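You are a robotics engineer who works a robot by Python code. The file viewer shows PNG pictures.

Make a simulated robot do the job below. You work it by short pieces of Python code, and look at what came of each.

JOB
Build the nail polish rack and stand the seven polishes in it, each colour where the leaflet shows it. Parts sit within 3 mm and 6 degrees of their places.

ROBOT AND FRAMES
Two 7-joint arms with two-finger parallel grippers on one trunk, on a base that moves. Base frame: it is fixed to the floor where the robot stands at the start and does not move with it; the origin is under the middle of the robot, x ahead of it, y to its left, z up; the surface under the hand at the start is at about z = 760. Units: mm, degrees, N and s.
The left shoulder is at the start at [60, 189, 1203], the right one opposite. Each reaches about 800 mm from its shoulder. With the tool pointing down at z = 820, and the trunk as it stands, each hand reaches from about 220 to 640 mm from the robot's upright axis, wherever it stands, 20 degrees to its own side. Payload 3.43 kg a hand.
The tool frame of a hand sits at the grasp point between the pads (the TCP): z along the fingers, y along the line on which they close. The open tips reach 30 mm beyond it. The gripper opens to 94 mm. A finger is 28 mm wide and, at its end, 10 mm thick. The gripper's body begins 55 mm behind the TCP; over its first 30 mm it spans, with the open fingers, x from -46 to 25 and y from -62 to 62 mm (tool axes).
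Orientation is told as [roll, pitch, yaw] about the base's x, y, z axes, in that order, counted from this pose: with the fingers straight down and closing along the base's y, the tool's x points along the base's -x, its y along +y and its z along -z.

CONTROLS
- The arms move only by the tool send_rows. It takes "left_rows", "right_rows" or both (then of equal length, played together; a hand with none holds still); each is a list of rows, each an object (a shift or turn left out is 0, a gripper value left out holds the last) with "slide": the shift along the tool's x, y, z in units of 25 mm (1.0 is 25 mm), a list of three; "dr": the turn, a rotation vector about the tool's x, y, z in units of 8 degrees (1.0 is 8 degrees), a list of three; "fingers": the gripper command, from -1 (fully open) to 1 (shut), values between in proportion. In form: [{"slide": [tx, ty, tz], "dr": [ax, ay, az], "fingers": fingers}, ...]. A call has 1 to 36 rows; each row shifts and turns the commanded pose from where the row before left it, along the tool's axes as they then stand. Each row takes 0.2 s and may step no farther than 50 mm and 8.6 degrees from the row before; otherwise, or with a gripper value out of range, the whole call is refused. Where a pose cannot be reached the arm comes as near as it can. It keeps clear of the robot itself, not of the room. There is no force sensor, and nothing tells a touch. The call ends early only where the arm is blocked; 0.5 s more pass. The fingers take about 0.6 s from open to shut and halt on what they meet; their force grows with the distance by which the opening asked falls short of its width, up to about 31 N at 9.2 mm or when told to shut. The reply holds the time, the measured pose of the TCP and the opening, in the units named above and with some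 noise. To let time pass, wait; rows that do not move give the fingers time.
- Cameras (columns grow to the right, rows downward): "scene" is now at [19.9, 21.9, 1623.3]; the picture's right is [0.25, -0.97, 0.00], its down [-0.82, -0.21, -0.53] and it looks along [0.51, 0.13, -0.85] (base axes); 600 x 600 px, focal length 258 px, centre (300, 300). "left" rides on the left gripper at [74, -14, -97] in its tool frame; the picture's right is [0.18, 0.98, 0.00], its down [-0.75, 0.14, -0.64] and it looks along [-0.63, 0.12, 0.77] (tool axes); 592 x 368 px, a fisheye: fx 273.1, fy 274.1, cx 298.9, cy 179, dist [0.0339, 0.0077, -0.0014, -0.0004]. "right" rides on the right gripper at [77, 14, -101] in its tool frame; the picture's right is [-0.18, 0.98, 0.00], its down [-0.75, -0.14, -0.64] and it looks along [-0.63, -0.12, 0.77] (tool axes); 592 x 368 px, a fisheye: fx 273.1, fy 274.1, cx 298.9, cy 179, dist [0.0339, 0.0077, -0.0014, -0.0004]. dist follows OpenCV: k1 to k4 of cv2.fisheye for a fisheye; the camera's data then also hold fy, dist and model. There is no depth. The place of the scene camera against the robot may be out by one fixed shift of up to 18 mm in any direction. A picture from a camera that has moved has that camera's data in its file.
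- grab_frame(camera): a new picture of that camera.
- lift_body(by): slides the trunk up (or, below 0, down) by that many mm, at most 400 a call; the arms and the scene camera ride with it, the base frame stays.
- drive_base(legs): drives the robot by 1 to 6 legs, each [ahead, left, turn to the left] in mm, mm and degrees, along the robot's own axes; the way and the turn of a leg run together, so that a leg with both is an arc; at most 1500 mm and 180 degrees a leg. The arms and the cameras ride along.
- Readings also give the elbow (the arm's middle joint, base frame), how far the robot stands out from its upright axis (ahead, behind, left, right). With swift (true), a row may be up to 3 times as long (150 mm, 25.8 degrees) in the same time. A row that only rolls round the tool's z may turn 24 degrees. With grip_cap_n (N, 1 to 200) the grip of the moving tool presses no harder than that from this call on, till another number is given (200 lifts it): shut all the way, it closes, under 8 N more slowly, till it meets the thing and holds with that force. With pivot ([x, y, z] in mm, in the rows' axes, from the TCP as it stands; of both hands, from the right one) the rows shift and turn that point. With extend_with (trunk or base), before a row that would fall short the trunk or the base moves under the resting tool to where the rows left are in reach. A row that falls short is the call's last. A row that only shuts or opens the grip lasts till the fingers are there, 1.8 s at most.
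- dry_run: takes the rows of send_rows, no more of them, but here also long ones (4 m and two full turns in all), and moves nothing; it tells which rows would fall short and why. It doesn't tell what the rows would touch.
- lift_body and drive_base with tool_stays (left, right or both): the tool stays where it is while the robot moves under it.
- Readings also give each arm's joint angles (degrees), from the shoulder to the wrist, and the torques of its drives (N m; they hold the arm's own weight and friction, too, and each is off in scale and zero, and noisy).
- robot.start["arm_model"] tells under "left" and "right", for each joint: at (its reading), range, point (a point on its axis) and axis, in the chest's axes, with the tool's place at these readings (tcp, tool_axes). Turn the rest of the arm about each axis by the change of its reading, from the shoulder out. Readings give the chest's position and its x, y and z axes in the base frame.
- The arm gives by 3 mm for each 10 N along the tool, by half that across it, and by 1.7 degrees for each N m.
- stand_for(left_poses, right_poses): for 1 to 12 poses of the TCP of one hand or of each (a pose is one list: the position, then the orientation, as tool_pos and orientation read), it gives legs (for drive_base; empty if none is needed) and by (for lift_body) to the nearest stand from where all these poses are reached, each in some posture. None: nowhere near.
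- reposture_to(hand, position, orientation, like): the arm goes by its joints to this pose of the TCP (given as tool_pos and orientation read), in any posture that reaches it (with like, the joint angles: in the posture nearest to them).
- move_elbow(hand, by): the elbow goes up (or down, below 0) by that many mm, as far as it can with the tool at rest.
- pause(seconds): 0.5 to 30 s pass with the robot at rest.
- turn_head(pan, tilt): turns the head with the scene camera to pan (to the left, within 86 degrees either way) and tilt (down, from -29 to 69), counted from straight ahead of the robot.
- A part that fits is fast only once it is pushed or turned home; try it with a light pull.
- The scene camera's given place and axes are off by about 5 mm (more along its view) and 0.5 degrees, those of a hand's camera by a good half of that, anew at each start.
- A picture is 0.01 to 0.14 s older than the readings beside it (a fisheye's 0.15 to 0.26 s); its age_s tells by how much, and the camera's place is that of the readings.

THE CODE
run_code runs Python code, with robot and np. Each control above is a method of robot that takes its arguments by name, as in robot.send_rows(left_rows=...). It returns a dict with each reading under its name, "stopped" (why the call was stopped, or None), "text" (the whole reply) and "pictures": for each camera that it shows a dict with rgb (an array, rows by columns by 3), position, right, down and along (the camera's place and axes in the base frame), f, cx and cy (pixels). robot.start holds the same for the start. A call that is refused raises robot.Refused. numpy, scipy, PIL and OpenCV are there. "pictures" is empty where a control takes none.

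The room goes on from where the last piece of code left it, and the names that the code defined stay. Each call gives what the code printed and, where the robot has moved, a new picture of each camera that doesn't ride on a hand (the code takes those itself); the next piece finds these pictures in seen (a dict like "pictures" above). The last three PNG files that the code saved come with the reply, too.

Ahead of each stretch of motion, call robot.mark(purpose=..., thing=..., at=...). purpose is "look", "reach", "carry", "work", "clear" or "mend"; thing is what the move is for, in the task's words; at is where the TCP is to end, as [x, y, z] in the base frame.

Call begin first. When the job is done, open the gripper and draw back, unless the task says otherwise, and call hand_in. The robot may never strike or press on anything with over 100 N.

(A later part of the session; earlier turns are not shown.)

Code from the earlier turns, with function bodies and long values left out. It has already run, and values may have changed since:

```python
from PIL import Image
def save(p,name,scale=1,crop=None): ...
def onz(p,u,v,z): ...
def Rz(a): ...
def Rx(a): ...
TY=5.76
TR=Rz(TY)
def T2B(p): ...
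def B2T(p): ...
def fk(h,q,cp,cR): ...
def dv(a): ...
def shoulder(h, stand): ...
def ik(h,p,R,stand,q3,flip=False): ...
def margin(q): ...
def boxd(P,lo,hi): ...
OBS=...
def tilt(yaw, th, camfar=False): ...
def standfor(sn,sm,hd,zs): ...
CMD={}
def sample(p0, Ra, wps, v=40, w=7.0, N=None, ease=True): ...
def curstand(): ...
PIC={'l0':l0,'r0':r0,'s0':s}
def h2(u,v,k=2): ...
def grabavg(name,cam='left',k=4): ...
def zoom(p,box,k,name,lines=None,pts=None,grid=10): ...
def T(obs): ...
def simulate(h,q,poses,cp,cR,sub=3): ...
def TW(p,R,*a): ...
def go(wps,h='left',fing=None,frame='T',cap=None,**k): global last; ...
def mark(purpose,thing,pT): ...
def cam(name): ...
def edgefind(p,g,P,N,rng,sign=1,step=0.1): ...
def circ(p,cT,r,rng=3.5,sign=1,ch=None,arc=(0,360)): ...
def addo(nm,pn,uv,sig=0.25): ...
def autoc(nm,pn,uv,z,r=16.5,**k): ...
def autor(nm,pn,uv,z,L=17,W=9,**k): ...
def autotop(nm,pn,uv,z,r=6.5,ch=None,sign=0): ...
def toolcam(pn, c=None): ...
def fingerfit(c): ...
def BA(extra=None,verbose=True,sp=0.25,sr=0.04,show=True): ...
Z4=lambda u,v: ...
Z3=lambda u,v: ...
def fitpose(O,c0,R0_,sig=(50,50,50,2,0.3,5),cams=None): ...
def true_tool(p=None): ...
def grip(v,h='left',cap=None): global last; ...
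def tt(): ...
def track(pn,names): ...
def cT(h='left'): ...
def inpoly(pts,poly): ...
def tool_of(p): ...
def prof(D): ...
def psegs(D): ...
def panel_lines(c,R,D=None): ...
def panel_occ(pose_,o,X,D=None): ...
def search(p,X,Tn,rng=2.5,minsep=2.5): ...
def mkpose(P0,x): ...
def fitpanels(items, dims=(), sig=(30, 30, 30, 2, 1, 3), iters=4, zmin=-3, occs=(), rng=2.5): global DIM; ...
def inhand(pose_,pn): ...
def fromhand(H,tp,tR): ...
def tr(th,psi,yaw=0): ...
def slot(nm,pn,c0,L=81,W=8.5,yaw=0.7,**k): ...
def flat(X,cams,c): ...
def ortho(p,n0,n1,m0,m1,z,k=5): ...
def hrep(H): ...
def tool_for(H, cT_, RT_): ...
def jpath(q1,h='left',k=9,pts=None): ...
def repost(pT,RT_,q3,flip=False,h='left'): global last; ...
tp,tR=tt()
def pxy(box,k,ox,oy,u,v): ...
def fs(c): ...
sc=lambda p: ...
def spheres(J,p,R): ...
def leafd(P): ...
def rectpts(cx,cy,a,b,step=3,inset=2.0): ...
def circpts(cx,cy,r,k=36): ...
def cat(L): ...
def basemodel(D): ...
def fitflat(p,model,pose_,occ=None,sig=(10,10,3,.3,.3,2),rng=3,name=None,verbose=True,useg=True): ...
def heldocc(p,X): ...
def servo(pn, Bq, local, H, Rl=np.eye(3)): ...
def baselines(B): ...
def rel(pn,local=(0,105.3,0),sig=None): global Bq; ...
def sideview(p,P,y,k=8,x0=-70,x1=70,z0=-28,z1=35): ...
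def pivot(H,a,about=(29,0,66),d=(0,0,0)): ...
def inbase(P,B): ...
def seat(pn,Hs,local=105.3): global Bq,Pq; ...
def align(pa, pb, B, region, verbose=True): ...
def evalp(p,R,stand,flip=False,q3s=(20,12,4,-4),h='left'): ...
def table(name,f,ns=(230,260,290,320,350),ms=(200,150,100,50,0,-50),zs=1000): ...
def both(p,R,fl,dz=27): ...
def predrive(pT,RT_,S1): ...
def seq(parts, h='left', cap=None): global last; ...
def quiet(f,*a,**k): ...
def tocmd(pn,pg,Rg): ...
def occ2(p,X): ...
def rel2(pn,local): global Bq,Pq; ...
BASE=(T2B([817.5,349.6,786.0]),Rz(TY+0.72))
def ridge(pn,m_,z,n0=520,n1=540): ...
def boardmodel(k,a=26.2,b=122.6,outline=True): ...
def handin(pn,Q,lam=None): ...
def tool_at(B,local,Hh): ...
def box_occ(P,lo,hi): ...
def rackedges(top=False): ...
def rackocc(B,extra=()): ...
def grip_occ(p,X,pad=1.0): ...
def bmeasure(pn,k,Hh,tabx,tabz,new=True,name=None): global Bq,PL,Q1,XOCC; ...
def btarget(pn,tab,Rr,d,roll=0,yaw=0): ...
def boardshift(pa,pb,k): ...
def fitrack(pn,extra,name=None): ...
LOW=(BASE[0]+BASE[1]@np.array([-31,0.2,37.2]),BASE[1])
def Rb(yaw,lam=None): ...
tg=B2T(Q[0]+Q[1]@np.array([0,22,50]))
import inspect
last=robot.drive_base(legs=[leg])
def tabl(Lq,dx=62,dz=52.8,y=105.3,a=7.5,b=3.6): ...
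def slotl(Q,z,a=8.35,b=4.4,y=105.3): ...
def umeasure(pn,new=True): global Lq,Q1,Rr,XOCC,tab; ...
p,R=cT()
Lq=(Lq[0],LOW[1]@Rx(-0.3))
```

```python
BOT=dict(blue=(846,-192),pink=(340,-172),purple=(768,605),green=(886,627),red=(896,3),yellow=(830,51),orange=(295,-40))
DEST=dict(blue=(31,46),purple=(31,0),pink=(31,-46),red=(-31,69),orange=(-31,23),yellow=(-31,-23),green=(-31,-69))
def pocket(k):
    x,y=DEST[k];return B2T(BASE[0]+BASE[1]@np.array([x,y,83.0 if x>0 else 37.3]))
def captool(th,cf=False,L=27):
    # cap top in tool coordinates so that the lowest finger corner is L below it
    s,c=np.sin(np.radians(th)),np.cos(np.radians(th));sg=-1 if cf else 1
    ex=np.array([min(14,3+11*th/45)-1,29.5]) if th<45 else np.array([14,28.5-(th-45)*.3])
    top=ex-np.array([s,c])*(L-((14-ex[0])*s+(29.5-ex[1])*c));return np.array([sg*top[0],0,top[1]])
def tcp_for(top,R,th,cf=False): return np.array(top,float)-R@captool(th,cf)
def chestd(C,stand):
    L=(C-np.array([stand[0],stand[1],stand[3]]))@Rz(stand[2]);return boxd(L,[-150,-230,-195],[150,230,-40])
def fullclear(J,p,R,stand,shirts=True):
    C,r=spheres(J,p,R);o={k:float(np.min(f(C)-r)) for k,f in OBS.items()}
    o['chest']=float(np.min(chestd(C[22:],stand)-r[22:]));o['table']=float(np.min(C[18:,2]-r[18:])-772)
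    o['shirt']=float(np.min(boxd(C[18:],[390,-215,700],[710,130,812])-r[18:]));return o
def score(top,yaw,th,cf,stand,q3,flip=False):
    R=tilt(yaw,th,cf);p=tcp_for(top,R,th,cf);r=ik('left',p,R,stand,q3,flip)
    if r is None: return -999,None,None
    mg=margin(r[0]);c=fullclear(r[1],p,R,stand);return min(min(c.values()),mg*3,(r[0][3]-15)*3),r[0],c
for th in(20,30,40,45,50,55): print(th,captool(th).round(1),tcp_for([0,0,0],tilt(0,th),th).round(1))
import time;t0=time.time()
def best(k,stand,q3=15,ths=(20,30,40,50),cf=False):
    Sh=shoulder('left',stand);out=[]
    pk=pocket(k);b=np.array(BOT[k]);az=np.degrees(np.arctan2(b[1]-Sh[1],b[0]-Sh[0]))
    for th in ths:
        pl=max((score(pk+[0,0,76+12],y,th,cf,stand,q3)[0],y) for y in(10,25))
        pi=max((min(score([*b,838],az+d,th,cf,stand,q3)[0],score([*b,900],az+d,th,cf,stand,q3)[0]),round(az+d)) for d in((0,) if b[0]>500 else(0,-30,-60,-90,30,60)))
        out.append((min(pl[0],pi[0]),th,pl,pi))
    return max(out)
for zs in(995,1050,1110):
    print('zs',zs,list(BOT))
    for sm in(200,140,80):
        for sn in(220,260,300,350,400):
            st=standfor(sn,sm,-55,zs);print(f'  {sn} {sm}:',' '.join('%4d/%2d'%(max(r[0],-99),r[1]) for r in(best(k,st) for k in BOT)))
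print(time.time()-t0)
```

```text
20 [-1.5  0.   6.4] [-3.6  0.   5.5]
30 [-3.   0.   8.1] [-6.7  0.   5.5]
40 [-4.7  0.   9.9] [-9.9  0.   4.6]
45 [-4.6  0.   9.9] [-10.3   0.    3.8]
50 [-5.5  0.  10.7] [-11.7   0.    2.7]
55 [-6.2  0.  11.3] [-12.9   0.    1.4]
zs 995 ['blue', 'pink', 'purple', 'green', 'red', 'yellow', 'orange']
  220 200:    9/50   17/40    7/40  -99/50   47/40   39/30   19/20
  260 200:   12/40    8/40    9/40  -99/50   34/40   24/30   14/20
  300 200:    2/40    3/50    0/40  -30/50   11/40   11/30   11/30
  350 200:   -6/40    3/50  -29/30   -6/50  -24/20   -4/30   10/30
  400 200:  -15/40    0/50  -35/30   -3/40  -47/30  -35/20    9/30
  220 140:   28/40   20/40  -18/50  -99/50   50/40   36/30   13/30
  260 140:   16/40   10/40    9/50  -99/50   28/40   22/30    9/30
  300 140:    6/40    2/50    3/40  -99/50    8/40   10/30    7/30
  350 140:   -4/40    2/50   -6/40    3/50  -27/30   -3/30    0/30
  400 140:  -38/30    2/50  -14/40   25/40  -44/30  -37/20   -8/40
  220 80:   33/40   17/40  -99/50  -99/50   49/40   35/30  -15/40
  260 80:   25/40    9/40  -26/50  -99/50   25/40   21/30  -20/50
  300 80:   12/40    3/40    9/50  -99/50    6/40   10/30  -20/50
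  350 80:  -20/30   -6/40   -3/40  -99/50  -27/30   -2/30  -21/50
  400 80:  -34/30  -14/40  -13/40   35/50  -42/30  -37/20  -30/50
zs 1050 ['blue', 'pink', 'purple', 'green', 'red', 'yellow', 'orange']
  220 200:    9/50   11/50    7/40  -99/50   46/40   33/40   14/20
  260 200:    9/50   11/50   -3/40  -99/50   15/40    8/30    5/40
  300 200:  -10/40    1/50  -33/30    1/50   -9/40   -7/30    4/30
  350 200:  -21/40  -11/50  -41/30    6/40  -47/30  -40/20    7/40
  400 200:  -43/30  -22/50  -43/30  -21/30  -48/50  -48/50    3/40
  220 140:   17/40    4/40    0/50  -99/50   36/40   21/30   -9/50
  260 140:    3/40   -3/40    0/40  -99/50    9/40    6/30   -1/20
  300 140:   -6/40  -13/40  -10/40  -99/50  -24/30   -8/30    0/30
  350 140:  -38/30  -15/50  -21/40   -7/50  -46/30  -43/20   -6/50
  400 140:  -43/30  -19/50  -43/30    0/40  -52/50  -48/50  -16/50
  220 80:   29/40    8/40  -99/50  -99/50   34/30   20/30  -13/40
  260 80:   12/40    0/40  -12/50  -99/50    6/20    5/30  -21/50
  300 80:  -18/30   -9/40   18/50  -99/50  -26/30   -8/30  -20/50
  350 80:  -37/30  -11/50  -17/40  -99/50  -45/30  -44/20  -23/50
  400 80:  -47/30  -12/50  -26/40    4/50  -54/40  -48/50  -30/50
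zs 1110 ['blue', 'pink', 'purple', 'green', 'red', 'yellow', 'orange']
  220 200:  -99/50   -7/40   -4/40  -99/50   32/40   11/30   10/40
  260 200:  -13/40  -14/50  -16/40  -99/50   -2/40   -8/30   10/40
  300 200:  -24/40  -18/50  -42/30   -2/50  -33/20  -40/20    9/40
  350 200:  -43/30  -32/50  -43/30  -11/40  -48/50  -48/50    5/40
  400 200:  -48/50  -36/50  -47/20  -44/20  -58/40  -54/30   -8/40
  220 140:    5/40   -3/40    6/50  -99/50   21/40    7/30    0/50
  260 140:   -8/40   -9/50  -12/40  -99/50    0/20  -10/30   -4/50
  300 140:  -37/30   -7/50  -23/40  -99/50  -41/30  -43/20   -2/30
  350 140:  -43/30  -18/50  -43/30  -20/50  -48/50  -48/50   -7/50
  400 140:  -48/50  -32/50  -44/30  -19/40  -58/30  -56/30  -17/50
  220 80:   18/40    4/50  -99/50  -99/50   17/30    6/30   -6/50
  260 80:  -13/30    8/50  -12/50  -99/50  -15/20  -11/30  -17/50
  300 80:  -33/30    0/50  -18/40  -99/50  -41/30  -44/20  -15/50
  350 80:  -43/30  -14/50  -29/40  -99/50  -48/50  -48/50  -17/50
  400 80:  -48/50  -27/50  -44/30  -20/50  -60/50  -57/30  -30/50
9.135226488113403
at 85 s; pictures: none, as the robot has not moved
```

```python
def why(top,yaw,th,stand,q3,cf=False,flip=False):
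    s,q,c=score(top,yaw,th,cf,stand,q3,flip)
    if q is None: return '     .     '
    k=min(c,key=c.get)
    if s<c[k]-1e-6: k='J4' if (q[3]-15)*3<=s+1e-6 else 'jnt'
    return f'{s:5.0f} {k[:5]:5s}'
for k,th in(('purple',40),('purple',50),('green',50),('green',58)):
  for zs in(992,1040):
    print(k,th,zs,'cols sn 260 300 340 380 420')
    for sm in(200,160,120,80):
        row=[]
        for sn in(260,300,340,380,420):
            st=standfor(sn,sm,-55,zs);b=BOT[k];az=np.degrees(np.arctan2(b[1]-sm,b[0]-sn))
            row.append(why([*b,838],az,th,st,3))
        print('  ',sm,' '.join(row))
for k in('blue','purple','pink','green','orange'):
  for th in(30,40,50):
    print('place',k,th,'cols sn 140 180 220 260 300')
    for sm in(200,140):
        print('  ',sm,' '.join(why(pocket(k)+[0,0,88],20,th,standfor(sn,sm,-55,992),15) for sn in(140,180,220,260,300)))
```

```text
purple 40 992 cols sn 260 300 340 380 420
   200    21 leaf     20 leaf    -42 jnt     -47 jnt     -47 jnt  
   160     5 leaf     15 leaf     22 leaf    -42 jnt     -47 jnt  
   120   -18 leaf      8 leaf     26 leaf     42 leaf     30 shelf
   80   -32 leaf     -3 leaf     27 leaf     50 leaf     40 shelf
purple 40 1040 cols sn 260 300 340 380 420
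   200    44 leaf    -44 jnt     -47 jnt     -47 jnt     -48 jnt  
   160    28 leaf     40 leaf    -44 jnt     -47 jnt     -47 jnt  
   120     5 leaf     31 leaf     49 leaf    -42 jnt     -47 jnt  
   80   -37 leaf     15 leaf     45 leaf     48 shelf    25 shelf
purple 50 992 cols sn 260 300 340 380 420
   200   -47 jnt     -47 jnt     -48 jnt     -48 jnt     -48 jnt  
   160   -46 jnt     -47 jnt     -47 jnt     -48 jnt     -48 jnt  
   120    -2 leaf    -46 jnt     -47 jnt     -47 jnt     -48 jnt  
   80   -23 leaf     10 leaf    -46 jnt     -47 jnt     -47 jnt  
purple 50 1040 cols sn 260 300 340 380 420
   200   -47 jnt     -48 jnt     -48 jnt     -48 jnt     -48 jnt  
   160   -47 jnt     -47 jnt     -48 jnt     -48 jnt     -48 jnt  
   120   -42 jnt     -47 jnt     -47 jnt     -48 jnt     -48 jnt  
   80    -8 leaf    -41 jnt     -47 jnt     -47 jnt     -48 jnt  
green 50 992 cols sn 260 300 340 380 420
   200   -57 leaf    -39 leaf    -22 leaf    -47 jnt     -47 jnt  
   160      .        -37 leaf    -12 leaf    -30 jnt     -47 jnt  
   120      .           .          2 leaf     27 leaf    -29 jnt  
   80      .           .           .         37 wall     34 wall 
green 50 1040 cols sn 260 300 340 380 420
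   200      .        -11 leaf    -46 jnt     -47 jnt     -48 jnt  
   160      .        -31 leaf      7 leaf    -47 jnt     -47 jnt  
   120      .           .          8 leaf     39 wall    -47 jnt  
   80      .           .           .         37 wall     34 wall 
green 58 992 cols sn 260 300 340 380 420
   200   -56 leaf    -47 jnt     -47 jnt     -48 jnt     -48 jnt  
   160      .        -37 leaf    -47 jnt     -47 jnt     -48 jnt  
   120      .         -7 leaf    -26 jnt     -47 jnt     -47 jnt  
   80      .           .         28 leaf    -24 jnt     -47 jnt  
green 58 1040 cols sn 260 300 340 380 420
   200   -40 leaf    -47 jnt     -48 jnt     -48 jnt     -48 jnt  
   160      .        -43 jnt     -47 jnt     -48 jnt     -48 jnt  
   120      .           .        -46 jnt     -47 jnt     -48 jnt  
   80      .           .           .        -46 jnt     -47 jnt  
place blue 30 cols sn 140 180 220 260 300
   200      .           .          6 jnt      -7 shelf   -18 shelf
   140      .           .           .          2 shelf   -14 shelf
place blue 40 cols sn 140 180 220 260 300
   200      .         31 leaf     21 shelf     9 shelf     0 shelf
   140      .           .         27 shelf    14 shelf     3 shelf
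place blue 50 cols sn 140 180 220 260 300
   200    11 leaf     53 shelf    43 shelf    33 shelf    -4 jnt  
   140      .         56 leaf     47 shelf    36 shelf    27 shelf
place purple 30 cols sn 140 180 220 260 300
   200      .           .          5 shelf   -10 shelf   -20 shelf
   140      .           .         -0 jnt      -5 shelf   -18 shelf
place purple 40 cols sn 140 180 220 260 300
   200      .         31 shelf    18 shelf     7 shelf    -2 shelf
   140      .         36 jnt      22 shelf    10 shelf     0 shelf
place purple 50 cols sn 140 180 220 260 300
   200    40 leaf     51 shelf    41 shelf    31 shelf    23 shelf
   140    22 J4       54 shelf    44 shelf    33 shelf    25 shelf
place pink 30 cols sn 140 180 220 260 300
   200      .           .          2 shelf   -12 shelf   -22 shelf
   140      .           .          7 shelf    -9 shelf   -20 shelf
place pink 40 cols sn 140 180 220 260 300
   200      .         28 shelf    17 shelf     6 shelf    -3 shelf
   140      .         32 shelf    19 shelf     8 shelf    -1 shelf
place pink 50 cols sn 140 180 220 260 300
   200    62 shelf    50 shelf    40 shelf    30 shelf    22 shelf
   140    53 J4       51 shelf    41 shelf    31 shelf    23 shelf
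place green 30 cols sn 140 180 220 260 300
   200    30 jnt      49 shelf    40 shelf    31 shelf    24 shelf
   140    24 jnt      50 shelf    41 shelf    32 shelf    24 shelf
place green 40 cols sn 140 180 220 260 300
   200    81 shelf    72 shelf    65 shelf    56 shelf    49 shelf
   140    82 shelf    73 shelf    66 shelf    57 shelf    49 shelf
place green 50 cols sn 140 180 220 260 300
   200    99 leaf     99 shelf    89 shelf    72 jnt      43 jnt  
   140   106 leaf    100 shelf    73 jnt      22 jnt      -5 jnt  
place orange 30 cols sn 140 180 220 260 300
   200    18 jnt      52 shelf    43 shelf    34 shelf    26 shelf
   140      .         40 jnt      46 shelf    37 shelf    28 shelf
place orange 40 cols sn 140 180 220 260 300
   200    63 leaf     75 shelf    67 shelf    58 shelf    51 shelf
   140    56 leaf     78 shelf    70 shelf    61 shelf    52 shelf
place orange 50 cols sn 140 180 220 260 300
   200    65 leaf     82 leaf     27 jnt     -20 jnt     -43 jnt  
   140    63 leaf     80 leaf     46 jnt      25 jnt      25 jnt
at 85 s; pictures: none, as the robot has not moved
```

```python
POS={k:np.array([*v,762.]) for k,v in BOT.items()}   # bottle bottoms (T frame)
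def handpts(gap):
    P=[];r=[]
    for s in(-1,1):
        for z,t in((25,5),(15,5),(5,6),(-10,8),(-25,11),(-42,13)):
            for x in(-1,0,1): P.append([x*max(14-t,0),s*(gap/2+t),z]);r.append(t)
    for x in(-38,-10,17):
        for y in(-54,-27,0,27,54):
            for z in(-63,-85): P.append([x,y,z]);r.append(8)
    for loc,rr in[((0,0,-170),40),((0,0,-135),42),((-10,25,-105),38),((-10,-25,-105),38),((82,-13,-104),27),((55,-8,-105),22)]: P.append(loc);r.append(rr)
    return np.array(P,float),np.array(r,float)
def cyld(P,b,r,z0,z1):
    d=np.hypot(P[:,0]-b[0],P[:,1]-b[1])-r;h=np.maximum(b[2]+z0-P[:,2],P[:,2]-b[2]-z1);return np.where((d<0)&(h<0),np.maximum(d,h),np.hypot(np.maximum(d,0),np.maximum(h,0)))
BT=B2T(BASE[0]);BR=TR.T@BASE[1]
def worldd(P,r,skip=()):
    L=(P-BT)@BR;o={}
    o['rack']=np.minimum.reduce([boxd(L,[-58,-123,-30],[-4,123,37.5]),boxd(L,[4,-123,-30],[58,123,83.2])]+[boxd(L,[x-8,y-4,0],[x+8,y+4,z]) for x,z in((-31,44.5),(31,90.3)) for y in(-105.3,105.3)])
    o['wall']=936-P[:,0];o['table']=P[:,2]-762;o['tray']=boxd(P,[528,255,700],[700,655,785]);o['shirt']=boxd(P,[390,-215,700],[710,130,812]);o['leaf']=leafd(P)
    for k,b in POS.items():
        if k not in skip: o[k]=np.minimum(cyld(P,b,15,0,39),cyld(P,b,7.2,0,76))
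    return {k:float(np.min(v-r)) for k,v in o.items() if k not in skip}
def handclear(p,R,gap,skip=(),held=None,n=3):
    P,r=handpts(gap);P=P@R.T+p
    if held is not None:
        top=p+R@held[0];ax=R@held[1];a=np.radians(np.arange(0,360,30));u=np.cross(ax,R[:,1]);ring=14.5*(np.outer(np.cos(a),u)+np.outer(np.sin(a),R[:,1]))
        P=np.r_[P,top+ax*76+ring,top+ax*58+ring,top+ax*42+ring];r=np.r_[r,np.zeros(36)]
    o=worldd(P,r,skip);return {k:round(o[k]) for k in sorted(o,key=o.get)[:n]}
def chestpose(stand=None):
    if stand is None: return np.array(last['chest position']),np.array(last['chest axes']).T
    return T2B([stand[0],stand[1],stand[3]]),Rz(stand[2]+TY)
def report(q,stand=None,gap=40,skip=(),held=None):
    cp_,cR_=chestpose(stand);p,R,P,_=fk('left',q,cp_,cR_);pT,RT_=B2T(p),TR.T@R;c=fullclear(B2T(P[1:6]),pT,RT_,stand or curstand())
    return f"{pT.round()} q{np.round(q).astype(int)} shelf {c['shelf']:.0f} leaf {c['leaf']:.0f} chest {c['chest']:.0f} {handclear(pT,RT_,gap,skip,held)}"
def pv(wps,q=None,stand=None,gap=40,skip=(),held=None,every=1,**k):
    cp_,cR_=chestpose(stand)
    if q is None: q=last['left_joint angles'];st=CMD['left']
    else: st=fk('left',q,cp_,cR_)[:2]
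    ps=sample(*st,[TW(*w) for w in wps],**k);o=simulate('left',q,ps,cp_,cR_)
    for i,x in enumerate(o):
        if i%every==0 or i==len(o)-1: print(i,report(x[0],stand,gap,skip,held),(f'ERR {x[1]:.1f} {x[2]:.1f}' if x[1]>1 or x[2]>.5 else ''))
    return o[-1][0]
def jv(q0,q1,stand=None,gap=40,k=9):
    for f in np.linspace(0,1,k): print(round(f,2),report(np.array(q0)*(1-f)+np.array(q1)*f,stand,gap))
p,R=cT();st=curstand()
qa=pv([(p+[0,-4,30],R),(np.array([815,430,925.]),R),(np.array([770,480,925.]),R)],gap=68,v=30)
for yaw in(55,65,75):
  for th in(45,50):
    Rg=tilt(yaw,th);pg=tcp_for([768,605,838],Rg,th)
    for nm,pp in(('grasp',pg),('pre',pg-Rg[:,2]*70),('hover',tcp_for(pocket('purple')+[0,0,88],Rg,th))):
        r=ik('left',pp,Rg,st,12);print(yaw,th,nm,report(r[0],None,30,('purple',)) if r else None)
```

```text
0 [848. 373. 900.] q[ 69  55  11  39 150 -71  85] shelf 29 leaf 76 chest 267 {'rack': 7, 'wall': 25, 'table': 107} 
1 [842. 380. 918.] q[ 70  54  10  39 151 -72  84] shelf 16 leaf 76 chest 270 {'rack': 18, 'wall': 30, 'table': 125} 
2 [829. 404. 921.] q[ 73  51  12  42 151 -69  82] shelf 9 leaf 73 chest 274 {'rack': 21, 'wall': 43, 'table': 128} 
3 [816. 428. 925.] q[ 76  49  13  43 151 -67  80] shelf 5 leaf 69 chest 278 {'rack': 23, 'wall': 56, 'table': 131} 
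4 [798. 449. 925.] q[ 78  45  15  47 151 -64  78] shelf 4 leaf 68 chest 281 {'rack': 17, 'wall': 75, 'tray': 123} 
5 [779. 470. 925.] q[ 81  43  17  50 150 -61  77] shelf 6 leaf 68 chest 282 {'rack': 25, 'wall': 93, 'tray': 116} 
6 [770. 480. 925.] q[ 83  41  17  51 150 -60  76] shelf 8 leaf 68 chest 283 {'rack': 29, 'wall': 102, 'tray': 113} 
55 45 grasp [764. 594. 842.] q[ 97  50  12  70 -65  10  74] shelf 82 leaf 23 chest 271 {'rack': 41, 'tray': 45, 'table': 51}
55 45 pre [736. 554. 891.] q[ 96  37  12  85 -80  10  90] shelf 71 leaf 72 chest 275 {'tray': 81, 'rack': 83, 'table': 100}
55 45 hover [844. 339. 961.] q[ 65  31  12  80 -57  36  86] shelf -13 leaf 123 chest 272 {'wall': 50, 'rack': 63, 'table': 170}
55 50 grasp [763. 593. 841.] q[  97   49   12   74 -116   11  125] shelf 86 leaf 25 chest 269 {'tray': 33, 'rack': 37, 'table': 51}
55 50 pre [732. 549. 886.] q[  95   36   12   91 -126   14  137] shelf 77 leaf 74 chest 271 {'tray': 76, 'rack': 77, 'table': 96}
55 50 hover [843. 338. 960.] q[ 64  31  12  84 -70  36  99] shelf -5 leaf 124 chest 268 {'wall': 55, 'rack': 63, 'shirt': 163}
65 45 grasp [766. 593. 842.] q[ 94  51  12  66 -66  20  83] shelf 76 leaf 22 chest 273 {'rack': 23, 'tray': 48, 'table': 51}
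65 45 pre [745. 549. 891.] q[ 92  39  12  81 -72  21  92] shelf 55 leaf 69 chest 277 {'rack': 66, 'tray': 83, 'table': 100}
65 45 hover [845. 338. 961.] q[ 63  35  12  73 -54  47  91] shelf -16 leaf 119 chest 269 {'wall': 41, 'rack': 62, 'table': 170}
65 50 grasp [765. 592. 841.] q[ 94  51  12  71 -92  20 109] shelf 79 leaf 25 chest 271 {'rack': 16, 'tray': 36, 'table': 51}
65 50 pre [742. 543. 886.] q[ 91  38  12  87 -98  22 118] shelf 59 leaf 71 chest 273 {'rack': 62, 'tray': 78, 'table': 96}
65 50 hover [845. 337. 960.] q[ 62  34  12  76 -64  47 100] shelf -11 leaf 121 chest 266 {'wall': 45, 'rack': 62, 'shirt': 167}
75 45 grasp [767. 593. 842.] q[ 92  54  12  60 -61  30  87] shelf 75 leaf 18 chest 275 {'rack': 9, 'table': 51, 'tray': 56}
75 45 pre [754. 545. 891.] q[ 88  42  12  74 -64  32  93] shelf 41 leaf 62 chest 278 {'rack': 53, 'tray': 85, 'table': 100}
75 45 hover [847. 337. 961.] q[ 62  39  12  63 -51  58  94] shelf -17 leaf 114 chest 267 {'wall': 34, 'rack': 62, 'table': 170}
75 50 grasp [767. 591. 841.] q[ 91  54  12  64 -77  30 103] shelf 77 leaf 22 chest 273 {'rack': -2, 'tray': 48, 'table': 51}
75 50 pre [753. 540. 886.] q[ 87  42  12  79 -80  32 110] shelf 44 leaf 65 chest 275 {'rack': 45, 'tray': 81, 'table': 96}
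75 50 hover [847. 336. 960.] q[ 60  39  12  67 -58  58 101] shelf -13 leaf 116 chest 263 {'wall': 36, 'rack': 62, 'yellow': 166}
at 85 s; pictures: none, as the robot has not moved
```

```python
p,R=cT()
R2=Rb(0.7,38)
qa=pv([(p+[0,-4,26],R),(np.array([842,420,918.]),Rb(0.7,34)),(np.array([800,500,925.]),Rb(0,42))],gap=68,v=30)
for yaw,th in((55,42),(60,40)):
    Rg=tilt(yaw,th);pg=tcp_for([768,605,838],Rg,th);pp=pg-Rg[:,2]*70+[0,0,10]
    r=ik('left',pp,Rg,st,15);print(yaw,th);jv(qa,r[0],gap=50,k=11)
```

```text
0 [848. 372. 900.] q[ 69  55  11  39 150 -71  85] shelf 28 leaf 76 chest 267 {'rack': 7, 'wall': 25, 'table': 107} 
1 [846. 386. 914.] q[ 70  55  10  38 149 -72  84] shelf 23 leaf 74 chest 269 {'rack': 16, 'wall': 26, 'table': 121} 
2 [843. 413. 917.] q[ 72  56  10  37 146 -71  84] shelf 26 leaf 68 chest 271 {'rack': 18, 'wall': 29, 'table': 124} 
3 [832. 439. 920.] q[ 74  54  12  39 143 -67  84] shelf 23 leaf 65 chest 273 {'rack': 19, 'wall': 40, 'table': 127} 
4 [819. 463. 922.] q[ 76  51  14  42 140 -64  85] shelf 20 leaf 63 chest 275 {'rack': 19, 'wall': 53, 'purple': 128} 
5 [806. 488. 924.] q[ 78  49  16  44 137 -61  85] shelf 20 leaf 60 chest 276 {'rack': 34, 'wall': 66, 'purple': 108} 
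6 [800. 500. 925.] q[ 79  48  17  45 135 -59  86] shelf 21 leaf 59 chest 277 {'rack': 44, 'wall': 73, 'purple': 100} 
55 42
0.0 [800. 500. 925.] q[ 79  48  17  45 135 -59  86] shelf 21 leaf 59 chest 277 {'rack': 44, 'wall': 73, 'purple': 100}
0.1 [806. 544. 961.] q[ 81  47  17  48 117 -52  83] shelf 21 leaf 58 chest 278 {'wall': 71, 'rack': 73, 'purple': 106}
0.2 [820. 570. 994.] q[ 83  45  17  52  99 -45  79] shelf 22 leaf 58 chest 280 {'wall': 67, 'rack': 86, 'green': 135}
0.3 [ 838.  579. 1018.] q[ 84  44  16  55  81 -38  76] shelf 24 leaf 59 chest 280 {'wall': 58, 'rack': 98, 'green': 150}
0.4 [ 855.  576. 1029.] q[ 86  43  16  59  63 -30  73] shelf 27 leaf 60 chest 281 {'wall': 44, 'rack': 106, 'green': 156}
0.5 [ 866.  565. 1023.] q[ 88  41  16  62  45 -23  70] shelf 31 leaf 62 chest 281 {'wall': 38, 'rack': 109, 'green': 150}
0.6 [ 867.  552. 1004.] q[ 89  40  16  66  27 -16  67] shelf 36 leaf 64 chest 280 {'wall': 34, 'rack': 93, 'green': 135}
0.7 [853. 541. 976.] q[91 39 16 69 10 -8 63] shelf 41 leaf 66 chest 280 {'wall': 41, 'rack': 82, 'green': 118}
0.8 [825. 537. 946.] q[93 37 15 73 -8 -1 60] shelf 47 leaf 69 chest 279 {'wall': 66, 'rack': 78, 'purple': 92}
0.9 [785. 542. 920.] q[ 94  36  15  76 -26   6  57] shelf 55 leaf 73 chest 278 {'purple': 56, 'rack': 68, 'wall': 107}
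1.0 [737. 556. 904.] q[ 96  35  15  80 -44  13  54] shelf 63 leaf 77 chest 277 {'purple': 58, 'rack': 84, 'tray': 91}
60 40
0.0 [800. 500. 925.] q[ 79  48  17  45 135 -59  86] shelf 21 leaf 59 chest 277 {'rack': 44, 'wall': 73, 'purple': 100}
0.1 [811. 542. 961.] q[ 81  47  17  48 117 -51  83] shelf 20 leaf 58 chest 278 {'wall': 68, 'rack': 74, 'purple': 106}
0.2 [829. 566. 994.] q[ 82  45  17  51 100 -43  80] shelf 21 leaf 58 chest 279 {'wall': 60, 'rack': 87, 'green': 135}
0.3 [ 850.  573. 1018.] q[ 84  44  16  54  82 -35  77] shelf 23 leaf 59 chest 280 {'wall': 45, 'rack': 97, 'green': 151}
0.4 [ 869.  567. 1028.] q[ 85  43  16  57  65 -27  73] shelf 26 leaf 59 chest 281 {'wall': 29, 'rack': 102, 'green': 157}
0.5 [ 880.  554. 1021.] q[ 87  42  16  60  47 -20  70] shelf 28 leaf 61 chest 281 {'wall': 24, 'rack': 103, 'green': 152}
0.6 [ 880.  540. 1001.] q[ 88  41  16  63  30 -12  67] shelf 32 leaf 62 chest 281 {'wall': 20, 'rack': 89, 'green': 137}
0.7 [865. 530. 972.] q[90 40 16 66 12 -4 64] shelf 36 leaf 64 chest 281 {'wall': 28, 'rack': 77, 'green': 119}
0.8 [835. 529. 942.] q[91 38 15 69 -5  4 61] shelf 40 leaf 67 chest 280 {'wall': 56, 'rack': 67, 'purple': 97}
0.9 [792. 537. 918.] q[ 93  37  15  72 -23  12  58] shelf 46 leaf 69 chest 280 {'purple': 60, 'rack': 64, 'wall': 100}
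1.0 [743. 555. 906.] q[ 94  36  15  75 -41  20  55] shelf 53 leaf 73 chest 279 {'purple': 59, 'rack': 80, 'tray': 93}
at 85 s; pictures: none, as the robot has not moved
```

```python
p,R=cT();mark('clear','upper board',[800,500,925])
seq([([(p+[0,0,3.5],R)],None,dict(v=4)),(None,69,{})])
grabavg('l52');boardshift('l51','l52','up');save(PIC['l52'],'a.png',2)
p,R=cT()
go([(p+[0,-2,24],R,14),(np.array([842,420,919.]),Rb(0.7,34)),(np.array([795,500,925.]),Rb(0,42))],v=35)
grabavg('l53');save(PIC['l53'],'b.png',3)
```

```text
t 85.5 stop None | left T-pos [847.1 373.4 891.4] err(T) [-0.6 -1.2  1.4] rot [0.  0.  0.3] gap 68.4 q [69.3, 55.4, 11.6, 39.2, 150.1, -69.6, 86.1] chestz 992.1 clr {'shelf': 33, 'up': 258, 'leaf': 75, 'wall': 19, 'lwall': 379}
board in hand l51 -> l52 [ 0.25 -0.23 -0.21  0.29 -1.11 -0.04]
t 87.5 stop None | left T-pos [796.  501.8 924.5] err(T) [ 1.   1.8 -0.5] rot [-0.1  0.1  0.2] gap 68.4 q [79.9, 46.6, 17.4, 46.2, 134.7, -58.8, 86.1] chestz 992.1 clr {'shelf': 19, 'up': 235, 'leaf': 60, 'wall': 72, 'lwall': 282}
at 87 s; pictures: scene, a.png, b.png
```

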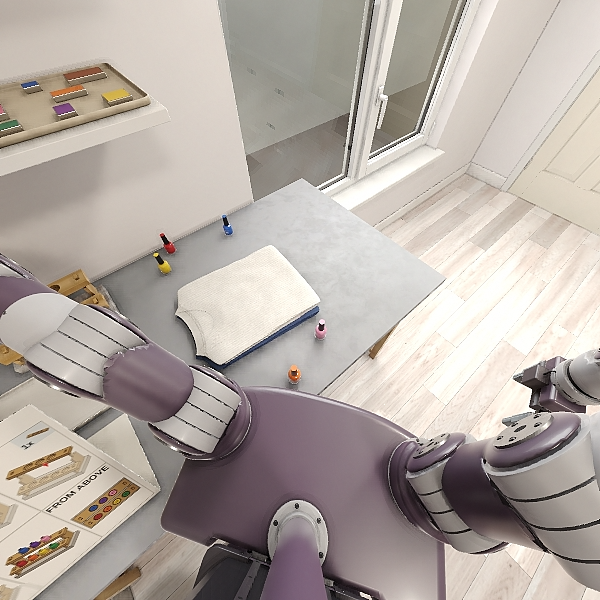

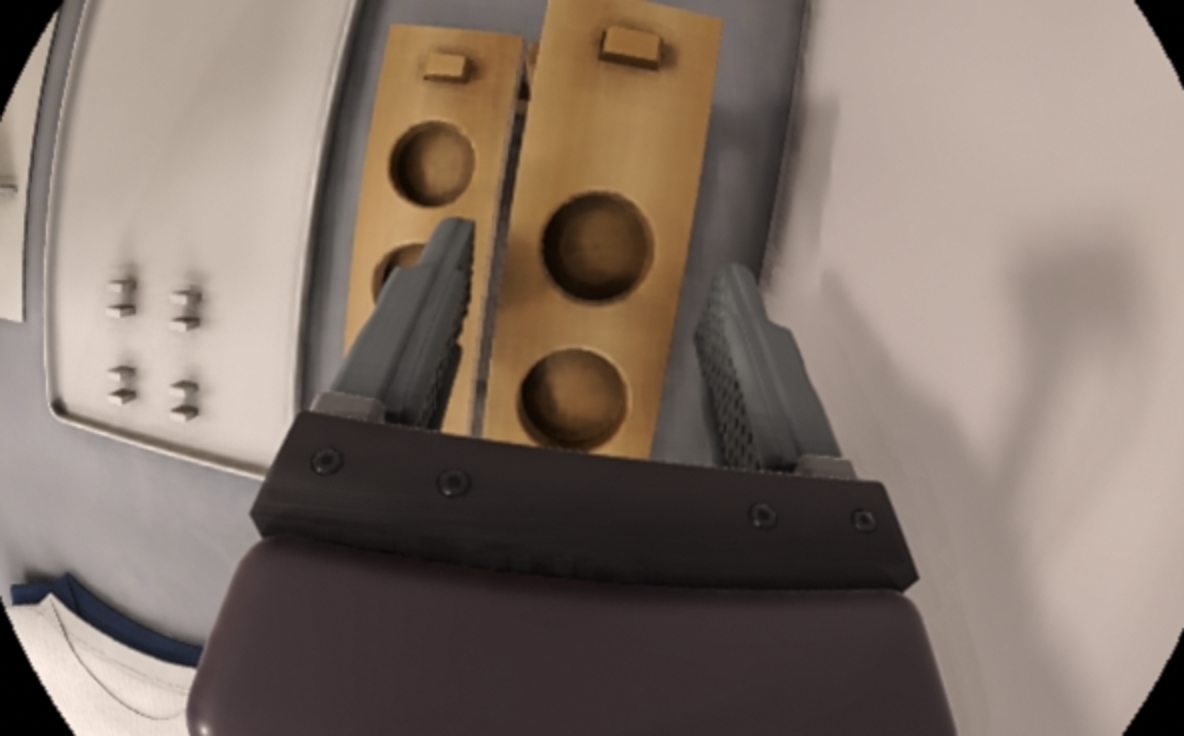

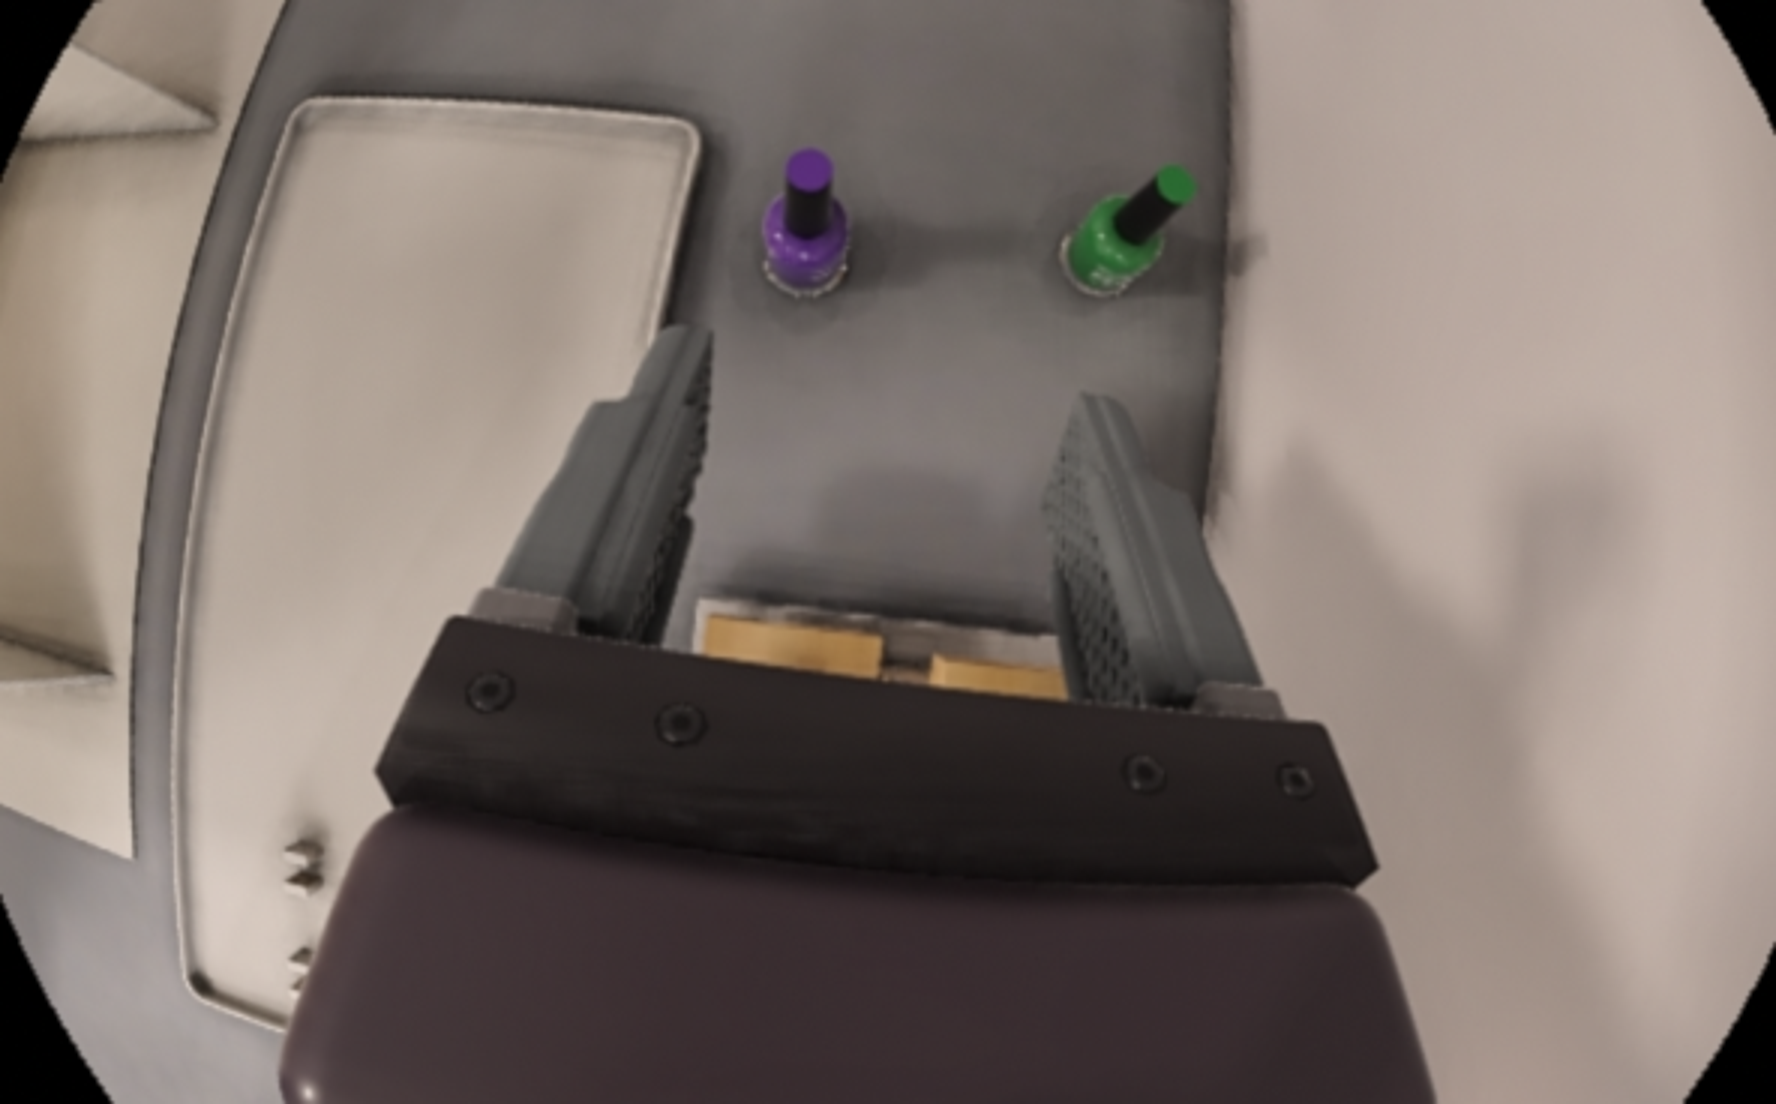

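```python
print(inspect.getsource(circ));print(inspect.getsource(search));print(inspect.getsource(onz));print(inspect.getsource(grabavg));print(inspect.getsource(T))
A=cam('l53')
for nm,uv in(('purple',h2(809,170,3)),('green',h2(1176,186,3))):
    print(nm,B2T(onz(A,uv,838)).round(1))
def ring(c,r,R=np.eye(3),n=36):
    a=np.linspace(0,2*np.pi,n+1);return np.asarray(c)+np.c_[r*np.cos(a),r*np.sin(a),0*a]@R.T
def gam(A,g=.7):
    A=dict(A);A['rgb']=np.clip((A['rgb']/255.)**g*255,0,255).astype(np.uint8);return A
tp=onz(A,h2(809,170,3),838);tg=onz(A,h2(1176,186,3),838)
i1=zoom(gam(A),(240,40,300,110),12,None);i2=zoom(gam(A),(240,40,300,110),12,None,lines=[ring(tp,7),ring(tp-[0,0,76],15),(ring(tp-[0,0,36],7),(0,255,0))])
i3=zoom(gam(A),(345,45,405,115),12,None);i4=zoom(gam(A),(345,45,405,115),12,None,lines=[ring(tg,7),ring(tg-[0,0,76],15),(ring(tg-[0,0,36],7),(0,255,0))])
def sheet(ims,cols,name):
    w=max(i.width for i in ims);h=max(i.height for i in ims);W=Image.new('RGB',(w*cols,h*((len(ims)+cols-1)//cols)))
    for j,i in enumerate(ims): W.paste(i,(w*(j%cols),h*(j//cols)))
    W.save(name)
sheet([i1,i2,i3,i4],2,'a.png')
```

```text
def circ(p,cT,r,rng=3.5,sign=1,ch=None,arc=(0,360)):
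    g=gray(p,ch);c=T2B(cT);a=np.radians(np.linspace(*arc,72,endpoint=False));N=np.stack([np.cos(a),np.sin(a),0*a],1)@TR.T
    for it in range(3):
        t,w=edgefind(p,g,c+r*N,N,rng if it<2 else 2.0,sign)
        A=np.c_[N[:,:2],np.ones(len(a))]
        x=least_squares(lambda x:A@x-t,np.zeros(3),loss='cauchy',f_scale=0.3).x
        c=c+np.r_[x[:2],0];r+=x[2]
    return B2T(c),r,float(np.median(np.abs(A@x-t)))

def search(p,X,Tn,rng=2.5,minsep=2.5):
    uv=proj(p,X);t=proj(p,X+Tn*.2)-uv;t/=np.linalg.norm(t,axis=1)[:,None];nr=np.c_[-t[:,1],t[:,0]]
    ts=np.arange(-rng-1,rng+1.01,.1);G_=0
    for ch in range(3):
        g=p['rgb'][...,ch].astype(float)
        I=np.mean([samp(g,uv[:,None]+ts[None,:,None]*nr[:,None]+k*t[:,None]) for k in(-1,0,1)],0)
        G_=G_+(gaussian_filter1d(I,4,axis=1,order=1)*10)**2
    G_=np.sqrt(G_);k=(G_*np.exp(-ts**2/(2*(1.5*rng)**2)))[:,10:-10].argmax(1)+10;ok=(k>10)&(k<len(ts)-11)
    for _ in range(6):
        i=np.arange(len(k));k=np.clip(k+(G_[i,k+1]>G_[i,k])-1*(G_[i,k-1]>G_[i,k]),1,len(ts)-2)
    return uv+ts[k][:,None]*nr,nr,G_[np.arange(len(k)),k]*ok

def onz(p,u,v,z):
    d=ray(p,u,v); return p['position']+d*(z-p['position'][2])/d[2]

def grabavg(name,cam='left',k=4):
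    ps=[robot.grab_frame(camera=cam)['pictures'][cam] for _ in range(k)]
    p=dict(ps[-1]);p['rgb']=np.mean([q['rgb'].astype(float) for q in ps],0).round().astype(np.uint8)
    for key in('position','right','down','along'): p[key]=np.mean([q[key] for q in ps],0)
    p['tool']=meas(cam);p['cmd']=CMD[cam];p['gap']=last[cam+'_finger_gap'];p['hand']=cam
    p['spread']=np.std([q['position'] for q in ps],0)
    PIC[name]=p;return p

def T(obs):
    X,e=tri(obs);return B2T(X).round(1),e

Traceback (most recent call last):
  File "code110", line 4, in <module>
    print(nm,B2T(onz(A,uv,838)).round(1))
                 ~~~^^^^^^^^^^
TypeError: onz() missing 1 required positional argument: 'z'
at 87 s; pictures: none, as the robot has not moved
```

```python
def ring(c,r,R=np.eye(3),n=36):
    a=np.linspace(0,2*np.pi,n+1);return np.asarray(c)+np.c_[r*np.cos(a),r*np.sin(a),0*a]@R.T
def gam(A,g=.7):
    A=dict(A);A['rgb']=np.clip((A['rgb']/255.)**g*255,0,255).astype(np.uint8);return A
def sheet(ims,cols,name):
    w=max(i.width for i in ims);h=max(i.height for i in ims);W=Image.new('RGB',(w*cols,h*((len(ims)+cols-1)//cols)))
    for j,i in enumerate(ims): W.paste(i,(w*(j%cols),h*(j//cols)))
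    W.save(name)
tp=onz(A,*h2(809,170,3),838);tg=onz(A,*h2(1176,186,3),838);print(B2T(tp),B2T(tg))
i1=zoom(gam(A),(240,40,300,110),12,None);i2=zoom(gam(A),(240,40,300,110),12,None,lines=[ring(tp,7),ring(tp-[0,0,76],15),(ring(tp-[0,0,36],7),(0,255,0))])
i3=zoom(gam(A),(345,45,405,115),12,None);i4=zoom(gam(A),(345,45,405,115),12,None,lines=[ring(tg,7),ring(tg-[0,0,76],15),(ring(tg-[0,0,36],7),(0,255,0))])
sheet([i1,i2,i3,i4],2,'a.png')
```

```text
[767.39534449 602.5549942  838.        ] [882.00466551 623.7626314  838.        ]
at 87 s; pictures: a.png
```

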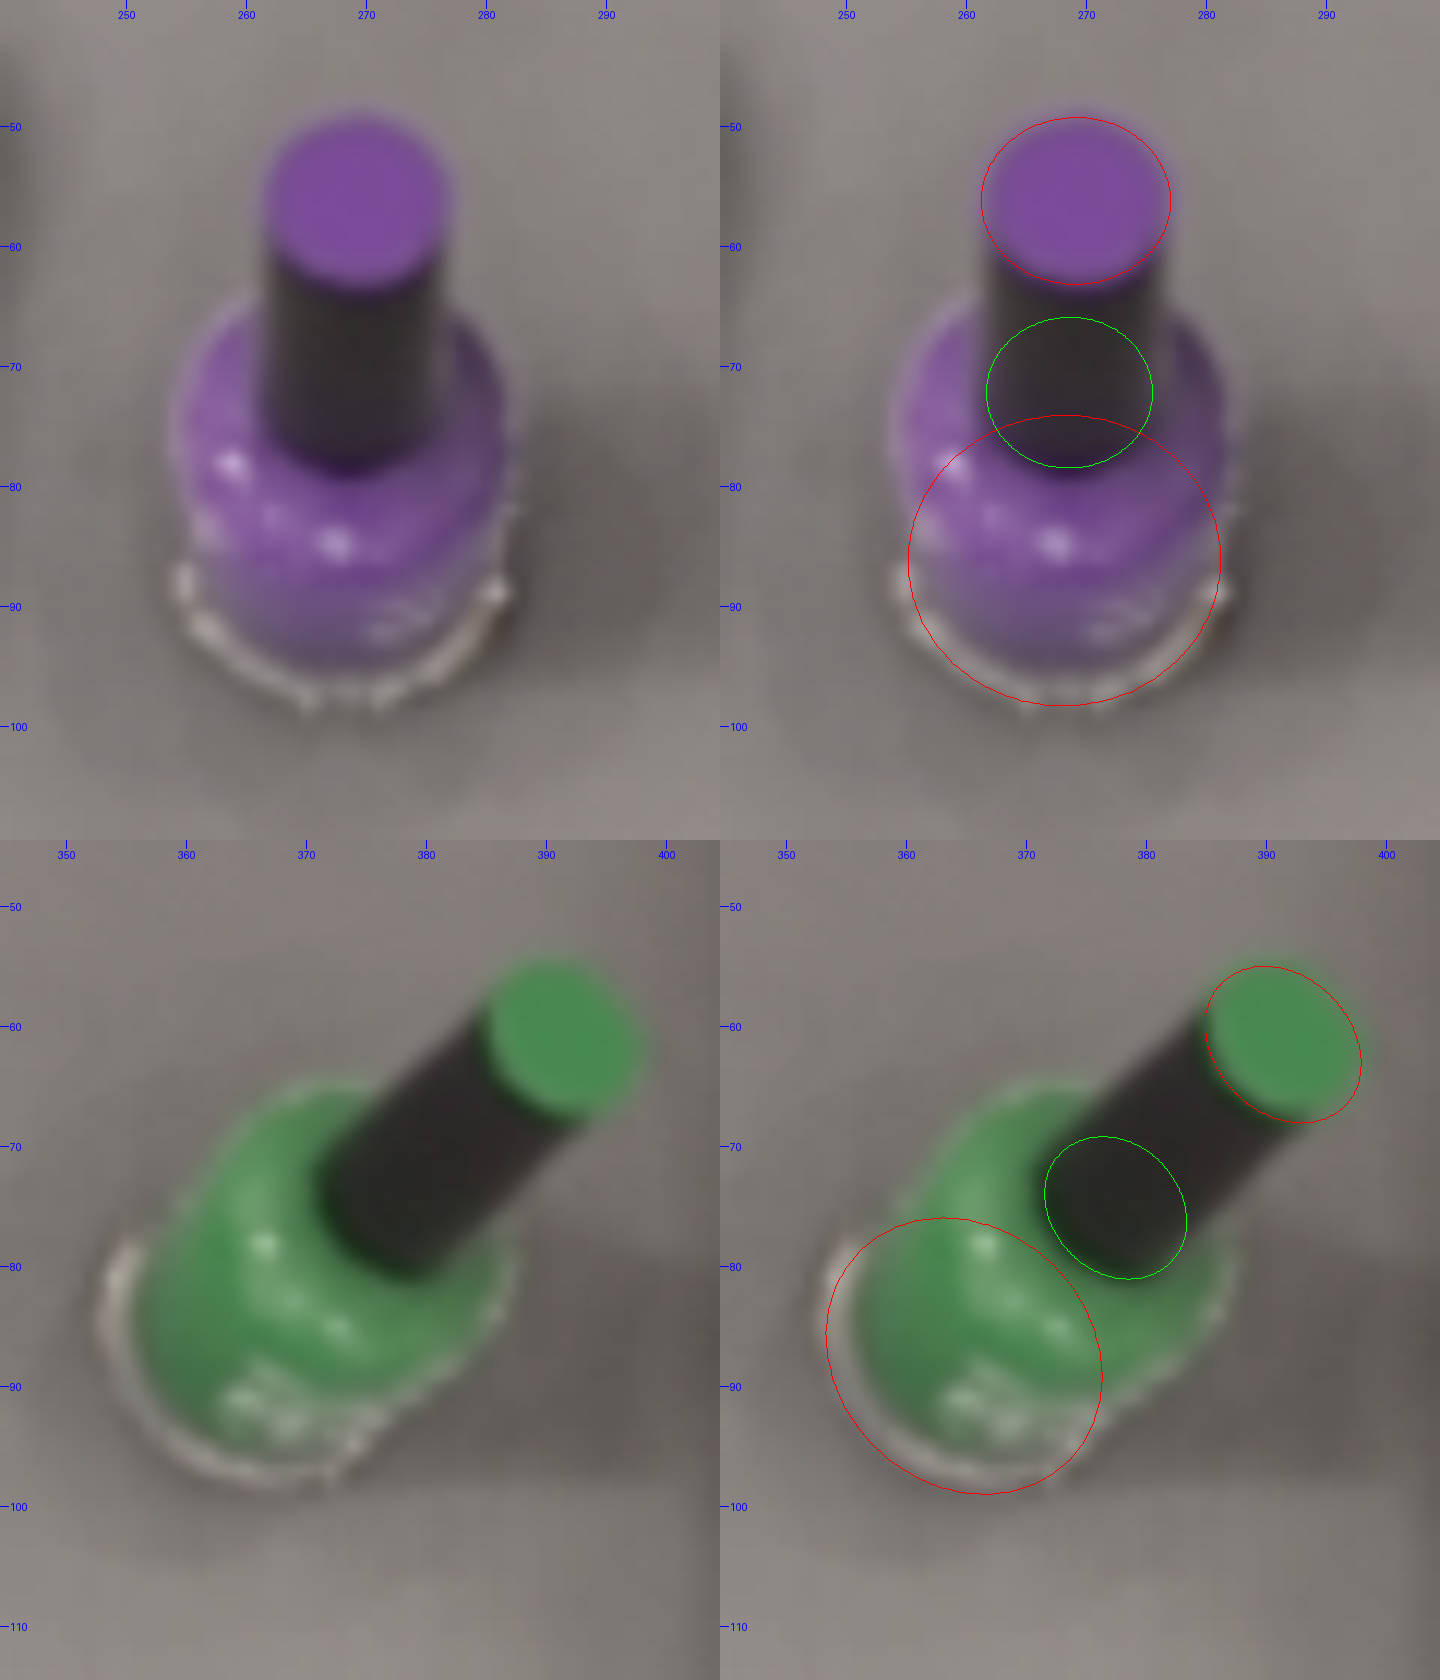

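```python
POS['purple'][:2]=[767.4,602.6];POS['green'][:2]=[882,624]
TH=42;YAW=55;Rg=tilt(YAW,TH);pg=tcp_for(POS['purple']+[0,0,76],Rg,TH);pp=pg-Rg[:,2]*70+[0,0,10]
r=ik('left',pp,Rg,curstand(),17);jv(last['left_joint angles'],r[0],gap=69,k=6)
mark('reach','purple polish',pg)
repost(pp,Rg,17)
grabavg('l54');save(PIC['l54'],'a.png',3)
```

```text
0.0 [795. 503. 927.] q[ 80  47  17  46 135 -59  86] shelf 19 leaf 60 chest 277 {'rack': 47, 'wall': 78, 'purple': 99}
0.2 [816. 570. 995.] q[ 83  44  17  53  99 -44  80] shelf 21 leaf 60 chest 279 {'wall': 71, 'rack': 88, 'green': 130}
0.4 [ 852.  576. 1028.] q[ 86  41  17  59  63 -30  74] shelf 27 leaf 62 chest 280 {'wall': 43, 'rack': 106, 'green': 148}
0.6 [ 864.  550. 1003.] q[ 89  39  17  66  27 -15  67] shelf 36 leaf 66 chest 279 {'wall': 35, 'rack': 93, 'green': 127}
0.8 [823. 535. 945.] q[93 36 17 72 -9 -1 61] shelf 48 leaf 71 chest 278 {'wall': 61, 'rack': 76, 'purple': 82}
1.0 [736. 553. 904.] q[ 96  33  17  79 -45  13  55] shelf 64 leaf 78 chest 275 {'purple': 62, 'rack': 74, 'tray': 90}
like [ 96.  33.  17.  79. -45.  13.  55.]
t 91.6 stop None | left T-pos [734.4 555.  904.8] err(T) [-0.  -0.5  0.5] rot [0.1 0.1 0.3] gap 68.4 q [96.0, 25.9, 33.8, 66.6, -37.8, 15.8, 47.5] chestz 995.9 clr {'shelf': 70, 'up': 221, 'leaf': 83, 'wall': 168, 'lwall': 231}
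at 92 s; pictures: scene, a.png
```

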